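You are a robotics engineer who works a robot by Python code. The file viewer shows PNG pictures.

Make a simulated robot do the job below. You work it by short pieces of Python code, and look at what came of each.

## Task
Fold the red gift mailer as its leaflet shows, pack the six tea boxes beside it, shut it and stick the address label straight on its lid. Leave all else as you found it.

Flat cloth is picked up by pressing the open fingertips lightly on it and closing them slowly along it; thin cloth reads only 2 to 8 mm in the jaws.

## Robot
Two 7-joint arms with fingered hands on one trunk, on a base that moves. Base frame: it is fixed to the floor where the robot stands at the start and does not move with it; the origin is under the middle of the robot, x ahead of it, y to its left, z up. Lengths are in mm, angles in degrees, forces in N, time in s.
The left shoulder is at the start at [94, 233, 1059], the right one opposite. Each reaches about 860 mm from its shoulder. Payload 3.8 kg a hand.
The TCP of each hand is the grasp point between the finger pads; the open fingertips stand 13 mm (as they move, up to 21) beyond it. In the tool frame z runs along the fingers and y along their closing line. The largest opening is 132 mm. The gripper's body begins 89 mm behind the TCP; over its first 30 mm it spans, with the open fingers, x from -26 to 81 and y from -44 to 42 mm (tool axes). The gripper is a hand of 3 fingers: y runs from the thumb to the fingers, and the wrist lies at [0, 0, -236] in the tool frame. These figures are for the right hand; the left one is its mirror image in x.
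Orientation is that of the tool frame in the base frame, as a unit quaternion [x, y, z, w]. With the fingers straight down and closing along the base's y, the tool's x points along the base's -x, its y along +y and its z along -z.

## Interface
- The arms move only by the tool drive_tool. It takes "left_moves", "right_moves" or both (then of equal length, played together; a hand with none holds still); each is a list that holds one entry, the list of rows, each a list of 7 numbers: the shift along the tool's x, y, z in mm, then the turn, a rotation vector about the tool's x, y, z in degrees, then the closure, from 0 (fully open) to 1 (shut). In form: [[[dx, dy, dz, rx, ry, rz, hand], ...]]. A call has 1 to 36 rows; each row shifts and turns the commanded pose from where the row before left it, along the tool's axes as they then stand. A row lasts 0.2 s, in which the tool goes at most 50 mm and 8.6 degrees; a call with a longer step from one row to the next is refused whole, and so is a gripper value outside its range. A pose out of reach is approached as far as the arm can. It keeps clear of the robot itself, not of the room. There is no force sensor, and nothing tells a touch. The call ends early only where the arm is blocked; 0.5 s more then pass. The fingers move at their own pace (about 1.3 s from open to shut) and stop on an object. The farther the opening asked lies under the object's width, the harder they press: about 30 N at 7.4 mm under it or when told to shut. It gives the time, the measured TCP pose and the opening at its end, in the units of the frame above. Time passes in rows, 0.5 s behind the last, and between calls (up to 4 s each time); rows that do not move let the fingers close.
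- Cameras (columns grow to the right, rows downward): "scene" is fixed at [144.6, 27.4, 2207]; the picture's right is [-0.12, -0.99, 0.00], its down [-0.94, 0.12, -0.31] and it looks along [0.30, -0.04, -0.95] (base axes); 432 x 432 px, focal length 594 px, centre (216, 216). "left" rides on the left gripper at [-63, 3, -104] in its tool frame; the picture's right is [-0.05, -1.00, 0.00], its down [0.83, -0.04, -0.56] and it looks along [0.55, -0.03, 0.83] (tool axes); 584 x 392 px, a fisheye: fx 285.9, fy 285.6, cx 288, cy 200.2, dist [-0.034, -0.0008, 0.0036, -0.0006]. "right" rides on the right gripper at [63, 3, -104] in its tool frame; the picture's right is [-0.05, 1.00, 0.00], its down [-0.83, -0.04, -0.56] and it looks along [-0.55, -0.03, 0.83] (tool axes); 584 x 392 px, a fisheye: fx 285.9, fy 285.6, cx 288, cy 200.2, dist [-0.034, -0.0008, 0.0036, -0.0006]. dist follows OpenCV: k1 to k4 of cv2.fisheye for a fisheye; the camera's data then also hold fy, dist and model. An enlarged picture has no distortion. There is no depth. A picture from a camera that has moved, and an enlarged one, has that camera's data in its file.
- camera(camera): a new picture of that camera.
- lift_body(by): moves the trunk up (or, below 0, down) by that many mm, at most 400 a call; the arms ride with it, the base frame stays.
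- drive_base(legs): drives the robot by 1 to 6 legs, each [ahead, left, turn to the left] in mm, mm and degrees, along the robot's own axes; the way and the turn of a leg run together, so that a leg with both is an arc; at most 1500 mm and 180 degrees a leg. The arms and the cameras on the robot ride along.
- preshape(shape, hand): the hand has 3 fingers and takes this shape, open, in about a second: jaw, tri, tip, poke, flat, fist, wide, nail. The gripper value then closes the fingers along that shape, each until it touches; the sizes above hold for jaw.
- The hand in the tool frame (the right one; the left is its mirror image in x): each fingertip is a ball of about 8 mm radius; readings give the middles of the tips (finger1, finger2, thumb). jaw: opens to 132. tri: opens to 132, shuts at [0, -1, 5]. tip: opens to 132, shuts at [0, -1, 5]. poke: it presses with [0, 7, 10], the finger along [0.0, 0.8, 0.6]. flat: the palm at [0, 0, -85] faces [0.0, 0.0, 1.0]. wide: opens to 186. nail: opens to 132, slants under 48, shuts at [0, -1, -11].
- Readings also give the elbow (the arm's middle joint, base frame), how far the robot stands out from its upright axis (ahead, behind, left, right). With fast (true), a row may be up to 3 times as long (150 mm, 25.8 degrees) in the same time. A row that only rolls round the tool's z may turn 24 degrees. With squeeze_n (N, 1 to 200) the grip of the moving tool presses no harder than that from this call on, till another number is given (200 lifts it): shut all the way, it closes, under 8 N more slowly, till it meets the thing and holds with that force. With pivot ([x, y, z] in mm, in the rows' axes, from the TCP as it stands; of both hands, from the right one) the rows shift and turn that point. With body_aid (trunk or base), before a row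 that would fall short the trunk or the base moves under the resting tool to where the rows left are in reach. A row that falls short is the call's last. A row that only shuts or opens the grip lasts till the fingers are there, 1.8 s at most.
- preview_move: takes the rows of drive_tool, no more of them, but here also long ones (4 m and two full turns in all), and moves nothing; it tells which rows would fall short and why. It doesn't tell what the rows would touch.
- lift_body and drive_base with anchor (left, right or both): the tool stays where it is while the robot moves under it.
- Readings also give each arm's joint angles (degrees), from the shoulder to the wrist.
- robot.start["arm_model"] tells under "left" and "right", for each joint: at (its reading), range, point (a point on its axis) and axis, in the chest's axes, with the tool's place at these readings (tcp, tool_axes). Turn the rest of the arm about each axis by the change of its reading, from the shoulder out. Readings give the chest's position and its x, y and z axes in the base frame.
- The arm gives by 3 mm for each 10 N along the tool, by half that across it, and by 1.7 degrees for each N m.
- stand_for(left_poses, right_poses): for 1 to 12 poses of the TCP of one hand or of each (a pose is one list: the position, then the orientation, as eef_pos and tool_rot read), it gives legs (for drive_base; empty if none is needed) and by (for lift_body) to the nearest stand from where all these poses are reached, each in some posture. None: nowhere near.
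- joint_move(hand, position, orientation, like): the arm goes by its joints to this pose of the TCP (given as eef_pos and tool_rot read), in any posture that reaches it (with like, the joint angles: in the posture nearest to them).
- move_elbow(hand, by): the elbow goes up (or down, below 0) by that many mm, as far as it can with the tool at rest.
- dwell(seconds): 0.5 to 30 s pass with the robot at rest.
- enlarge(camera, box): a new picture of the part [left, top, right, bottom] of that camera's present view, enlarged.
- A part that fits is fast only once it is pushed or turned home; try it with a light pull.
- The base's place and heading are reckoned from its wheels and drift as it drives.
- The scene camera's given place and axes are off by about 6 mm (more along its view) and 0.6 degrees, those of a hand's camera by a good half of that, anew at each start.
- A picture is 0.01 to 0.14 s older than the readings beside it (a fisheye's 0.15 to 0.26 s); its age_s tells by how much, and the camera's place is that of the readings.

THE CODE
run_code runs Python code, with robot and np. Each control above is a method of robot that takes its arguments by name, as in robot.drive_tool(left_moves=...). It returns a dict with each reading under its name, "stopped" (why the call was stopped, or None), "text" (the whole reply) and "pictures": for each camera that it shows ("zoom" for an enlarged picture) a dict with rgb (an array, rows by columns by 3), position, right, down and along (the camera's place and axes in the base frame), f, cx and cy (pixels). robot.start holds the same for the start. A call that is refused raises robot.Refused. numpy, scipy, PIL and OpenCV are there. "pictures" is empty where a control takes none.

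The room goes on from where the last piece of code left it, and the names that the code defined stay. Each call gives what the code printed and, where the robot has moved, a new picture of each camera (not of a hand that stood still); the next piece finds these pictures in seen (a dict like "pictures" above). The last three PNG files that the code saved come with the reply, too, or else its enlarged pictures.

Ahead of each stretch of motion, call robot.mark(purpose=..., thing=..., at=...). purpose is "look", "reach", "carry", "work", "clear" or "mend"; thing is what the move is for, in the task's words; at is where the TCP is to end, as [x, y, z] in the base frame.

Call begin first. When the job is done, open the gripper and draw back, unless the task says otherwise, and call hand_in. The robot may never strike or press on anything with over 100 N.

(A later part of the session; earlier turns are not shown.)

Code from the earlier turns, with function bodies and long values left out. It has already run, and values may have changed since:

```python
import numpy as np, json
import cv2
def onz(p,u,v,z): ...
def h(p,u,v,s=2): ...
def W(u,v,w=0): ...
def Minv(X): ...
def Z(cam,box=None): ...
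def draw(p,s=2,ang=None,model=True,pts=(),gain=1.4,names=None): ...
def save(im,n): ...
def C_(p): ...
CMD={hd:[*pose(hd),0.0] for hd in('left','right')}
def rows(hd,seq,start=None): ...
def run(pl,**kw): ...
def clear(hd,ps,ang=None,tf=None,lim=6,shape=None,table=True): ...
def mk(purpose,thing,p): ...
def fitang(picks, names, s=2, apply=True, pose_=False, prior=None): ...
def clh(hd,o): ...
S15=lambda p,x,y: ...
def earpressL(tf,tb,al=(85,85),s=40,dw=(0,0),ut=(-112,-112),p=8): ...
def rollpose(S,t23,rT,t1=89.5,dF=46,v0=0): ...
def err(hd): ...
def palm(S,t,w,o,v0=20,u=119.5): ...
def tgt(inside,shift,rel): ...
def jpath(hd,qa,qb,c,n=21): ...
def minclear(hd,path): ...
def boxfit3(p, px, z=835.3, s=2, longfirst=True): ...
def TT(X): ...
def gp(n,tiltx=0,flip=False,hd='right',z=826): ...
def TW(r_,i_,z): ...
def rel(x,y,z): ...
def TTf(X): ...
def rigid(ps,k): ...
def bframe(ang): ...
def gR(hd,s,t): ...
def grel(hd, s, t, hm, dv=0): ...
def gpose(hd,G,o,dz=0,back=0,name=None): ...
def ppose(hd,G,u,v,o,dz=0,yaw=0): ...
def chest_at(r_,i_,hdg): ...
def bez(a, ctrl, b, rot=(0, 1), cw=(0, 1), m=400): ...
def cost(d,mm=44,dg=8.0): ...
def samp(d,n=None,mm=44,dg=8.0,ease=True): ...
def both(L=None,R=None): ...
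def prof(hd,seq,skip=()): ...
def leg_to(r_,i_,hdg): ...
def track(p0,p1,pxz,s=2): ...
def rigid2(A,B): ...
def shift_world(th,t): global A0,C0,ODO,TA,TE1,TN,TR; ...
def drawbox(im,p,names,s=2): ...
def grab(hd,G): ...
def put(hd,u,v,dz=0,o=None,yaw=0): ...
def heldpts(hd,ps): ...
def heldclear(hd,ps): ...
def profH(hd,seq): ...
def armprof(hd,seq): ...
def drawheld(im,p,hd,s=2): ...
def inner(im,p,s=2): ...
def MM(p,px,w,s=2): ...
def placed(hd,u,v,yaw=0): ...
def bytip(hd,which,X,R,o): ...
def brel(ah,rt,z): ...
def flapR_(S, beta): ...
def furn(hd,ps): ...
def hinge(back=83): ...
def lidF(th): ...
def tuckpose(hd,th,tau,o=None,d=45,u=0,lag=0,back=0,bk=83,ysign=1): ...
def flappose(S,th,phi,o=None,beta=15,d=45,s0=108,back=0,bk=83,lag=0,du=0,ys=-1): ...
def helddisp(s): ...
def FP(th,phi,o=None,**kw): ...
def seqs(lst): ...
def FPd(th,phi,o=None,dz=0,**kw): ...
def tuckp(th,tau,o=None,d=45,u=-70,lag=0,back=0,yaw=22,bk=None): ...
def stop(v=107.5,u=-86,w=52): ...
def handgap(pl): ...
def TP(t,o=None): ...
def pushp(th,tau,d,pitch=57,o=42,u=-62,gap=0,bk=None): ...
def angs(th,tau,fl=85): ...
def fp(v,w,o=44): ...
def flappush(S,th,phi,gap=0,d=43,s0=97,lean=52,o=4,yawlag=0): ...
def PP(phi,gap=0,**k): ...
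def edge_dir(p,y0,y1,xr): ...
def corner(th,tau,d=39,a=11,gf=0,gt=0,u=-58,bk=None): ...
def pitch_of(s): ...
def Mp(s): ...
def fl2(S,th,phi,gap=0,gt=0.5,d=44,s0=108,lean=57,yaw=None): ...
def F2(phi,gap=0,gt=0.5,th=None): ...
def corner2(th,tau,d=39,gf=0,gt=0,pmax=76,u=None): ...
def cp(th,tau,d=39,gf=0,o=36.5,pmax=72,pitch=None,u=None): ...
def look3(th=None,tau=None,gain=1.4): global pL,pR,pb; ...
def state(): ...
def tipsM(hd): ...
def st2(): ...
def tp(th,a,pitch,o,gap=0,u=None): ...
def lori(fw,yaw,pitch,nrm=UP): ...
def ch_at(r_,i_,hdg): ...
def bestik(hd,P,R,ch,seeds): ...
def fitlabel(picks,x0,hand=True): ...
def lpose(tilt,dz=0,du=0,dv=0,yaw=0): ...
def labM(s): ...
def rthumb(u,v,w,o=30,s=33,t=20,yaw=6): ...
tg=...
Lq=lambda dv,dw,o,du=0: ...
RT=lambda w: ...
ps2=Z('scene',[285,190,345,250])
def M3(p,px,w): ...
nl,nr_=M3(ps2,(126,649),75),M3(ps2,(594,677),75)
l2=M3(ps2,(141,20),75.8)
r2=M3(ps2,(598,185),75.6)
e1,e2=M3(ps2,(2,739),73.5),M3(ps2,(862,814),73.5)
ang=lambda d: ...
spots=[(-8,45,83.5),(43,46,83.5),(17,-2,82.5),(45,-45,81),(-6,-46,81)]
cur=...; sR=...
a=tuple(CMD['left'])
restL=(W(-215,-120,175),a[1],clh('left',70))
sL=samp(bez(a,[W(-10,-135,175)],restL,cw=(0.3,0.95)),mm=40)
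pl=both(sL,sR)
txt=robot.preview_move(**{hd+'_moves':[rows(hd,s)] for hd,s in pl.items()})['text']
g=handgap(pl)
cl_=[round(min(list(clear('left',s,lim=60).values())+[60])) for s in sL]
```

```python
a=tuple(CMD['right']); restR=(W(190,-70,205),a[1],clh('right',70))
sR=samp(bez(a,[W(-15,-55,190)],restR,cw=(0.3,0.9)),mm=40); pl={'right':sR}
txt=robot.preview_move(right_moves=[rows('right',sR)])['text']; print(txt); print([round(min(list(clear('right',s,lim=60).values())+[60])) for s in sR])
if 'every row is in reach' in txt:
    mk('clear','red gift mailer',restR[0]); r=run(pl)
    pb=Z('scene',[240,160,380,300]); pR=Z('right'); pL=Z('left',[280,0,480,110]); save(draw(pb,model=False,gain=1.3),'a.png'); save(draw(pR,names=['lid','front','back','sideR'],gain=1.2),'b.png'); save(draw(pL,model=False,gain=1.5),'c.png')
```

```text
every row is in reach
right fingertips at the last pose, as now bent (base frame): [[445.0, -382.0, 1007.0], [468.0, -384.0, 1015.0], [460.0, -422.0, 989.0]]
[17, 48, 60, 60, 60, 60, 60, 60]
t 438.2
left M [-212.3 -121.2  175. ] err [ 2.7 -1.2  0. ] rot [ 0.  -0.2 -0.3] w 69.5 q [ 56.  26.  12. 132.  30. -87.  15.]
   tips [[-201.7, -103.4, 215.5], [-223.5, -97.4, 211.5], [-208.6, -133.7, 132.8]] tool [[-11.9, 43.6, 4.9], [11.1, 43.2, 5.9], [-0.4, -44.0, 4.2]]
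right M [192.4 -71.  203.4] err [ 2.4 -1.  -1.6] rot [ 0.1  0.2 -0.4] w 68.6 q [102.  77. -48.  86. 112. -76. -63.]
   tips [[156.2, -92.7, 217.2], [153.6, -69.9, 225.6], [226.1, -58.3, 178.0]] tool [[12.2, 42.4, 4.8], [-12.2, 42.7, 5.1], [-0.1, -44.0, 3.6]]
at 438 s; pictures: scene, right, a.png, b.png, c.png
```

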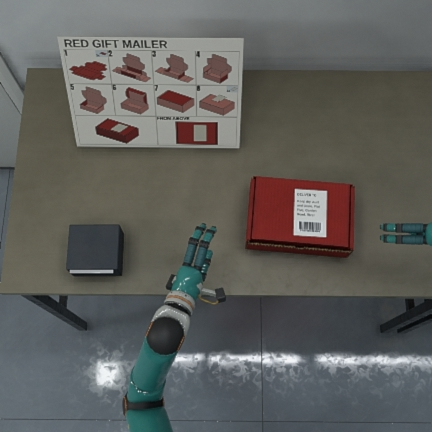

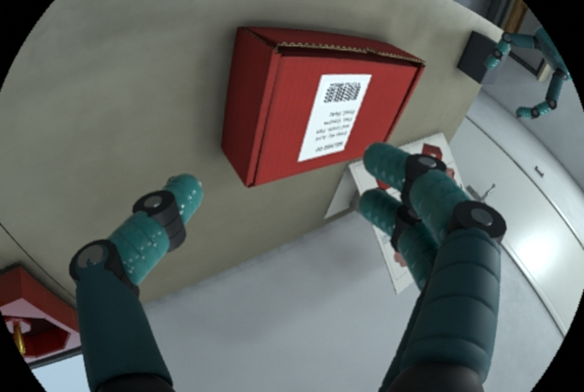

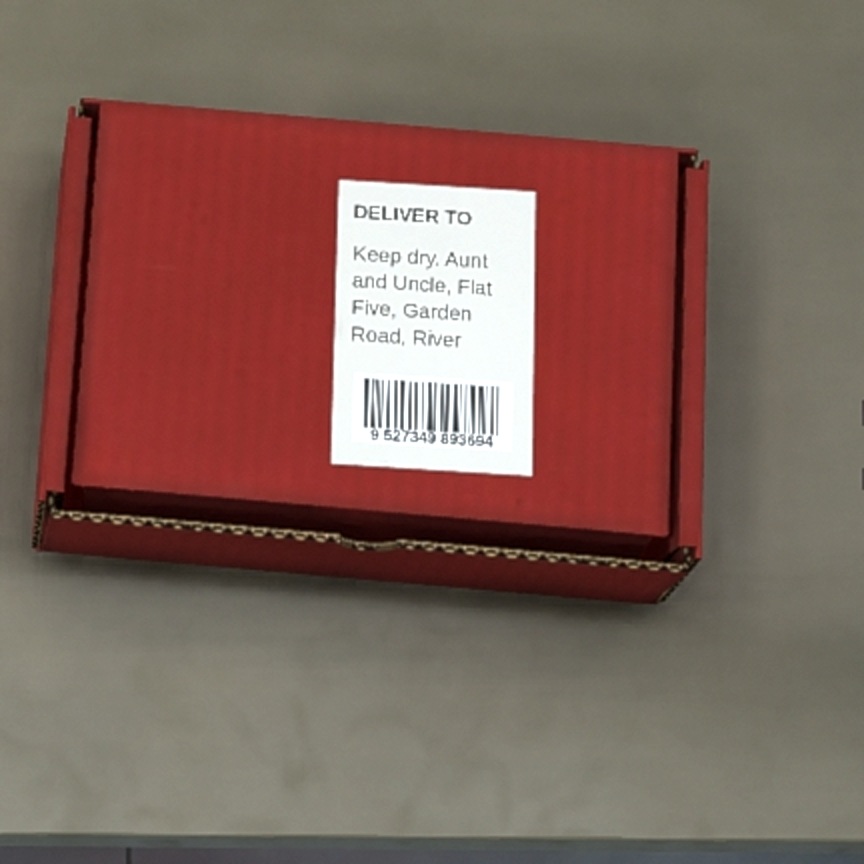

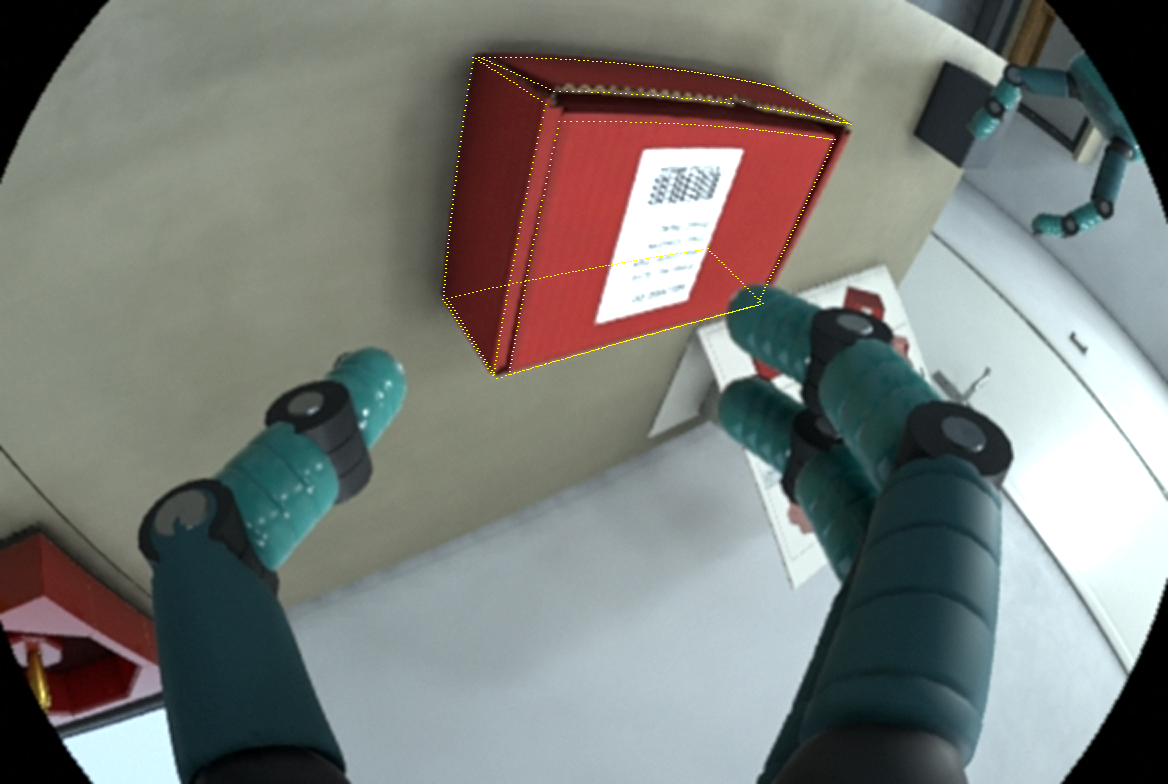

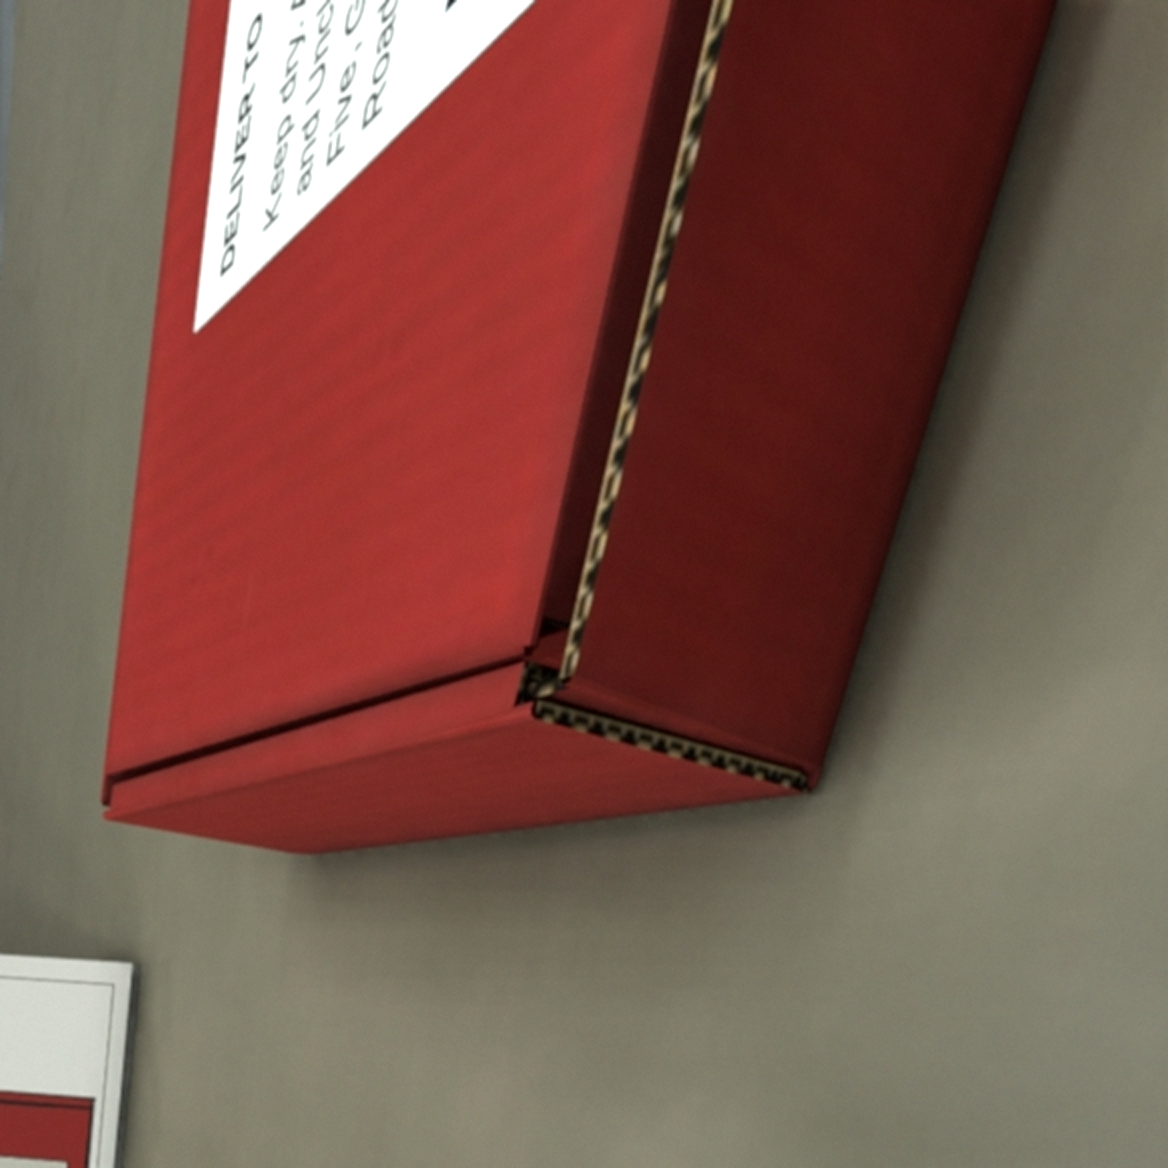

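```python
pS=Z('scene'); s0=robot.start['pictures']['scene']['rgb']
save(cv2.resize(np.hstack([s0,pS['rgb']]),None,fx=1.6,fy=1.6,interpolation=cv2.INTER_CUBIC),'a.png')
Lf=np.array([M3(pb,c,76) for c in [(331,464),(532,476),(536,192),(339,180)]]); Df=np.array([M3(pb,c,76) for c in [(72,485),(672,535),(678,148),(100,100)]])
print('label',Lf.round(1).tolist(),'centre off lid centre',(Lf.mean(0)-Df.mean(0)).round(1),'turn',ang(Lf[3]-Lf[0]+Lf[2]-Lf[1])-ang(Df[3]-Df[0]+Df[2]-Df[1]))
pk=[(pL,(530,650),'lid',(-113,307)),(pb,(72,485),'lid',(-113,307)),(pb,(672,535),'lid',(113,307)),(pb,(690,569),'front',(121,-153)),(pb,(53,513),'front',(-121,-153)),(pb,(41,549),'front',(-121,-80)),(pb,(656,603),'front',(121,-80)),(pb,(82,100),'back',(-121,153)),(pb,(697,151),'back',(121,153))]
x=fitang(pk,['back','lid','front'],apply=False,pose_=True); print('lid elevation',round(180-x[0]-x[1],1))
```

```text
label [[-17.0, -57.5, 76.0], [59.4, -55.5, 76.0], [57.6, 60.2, 76.0], [-19.3, 58.4, 76.0]] centre off lid centre [21.1 -3.3 -0. ] turn 0.9699999999999989
{'back': np.float64(87.6), 'lid': np.float64(93.5), 'front': np.float64(85.8)} [-0.2 -0.5 -0. ] res [0.8 2.1 1.8 0.4 0.3 1.  2.2 1.3 1.3]
lid elevation -1.1
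at 438 s; pictures: a.png
```

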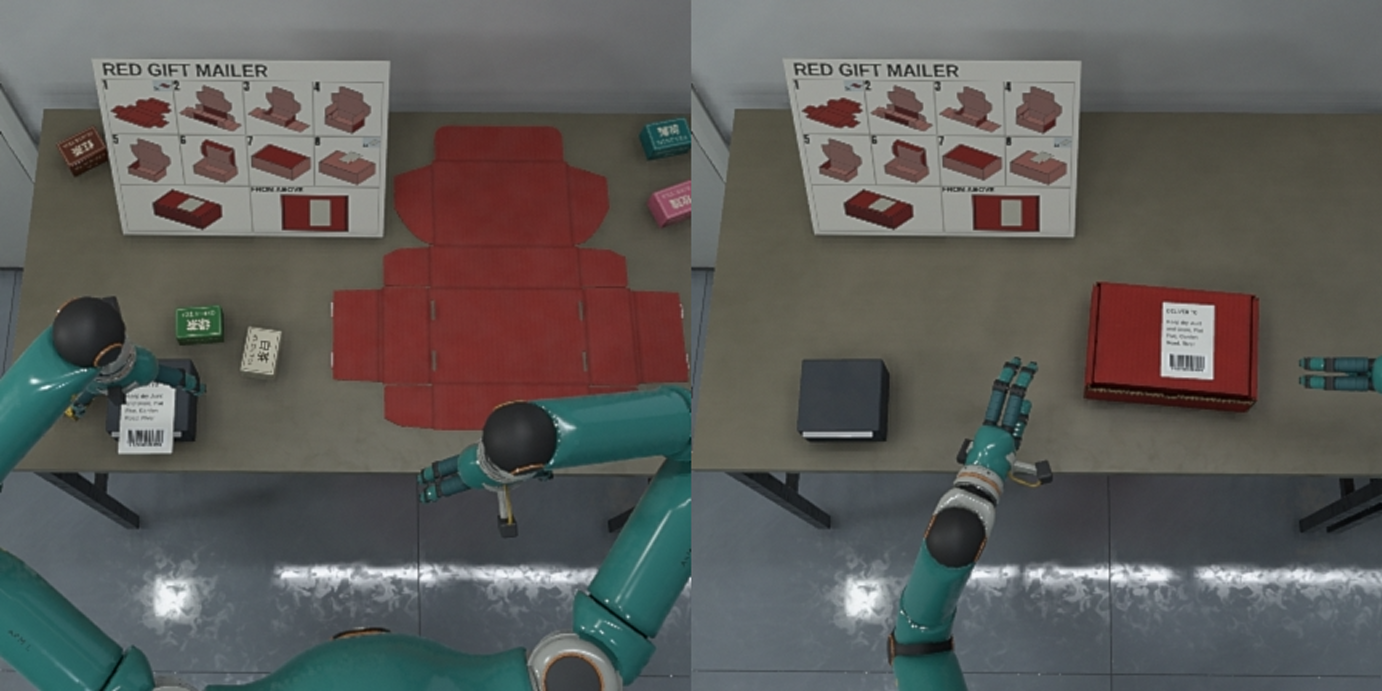

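Request:
hand_in()

```text
Handed in.
```

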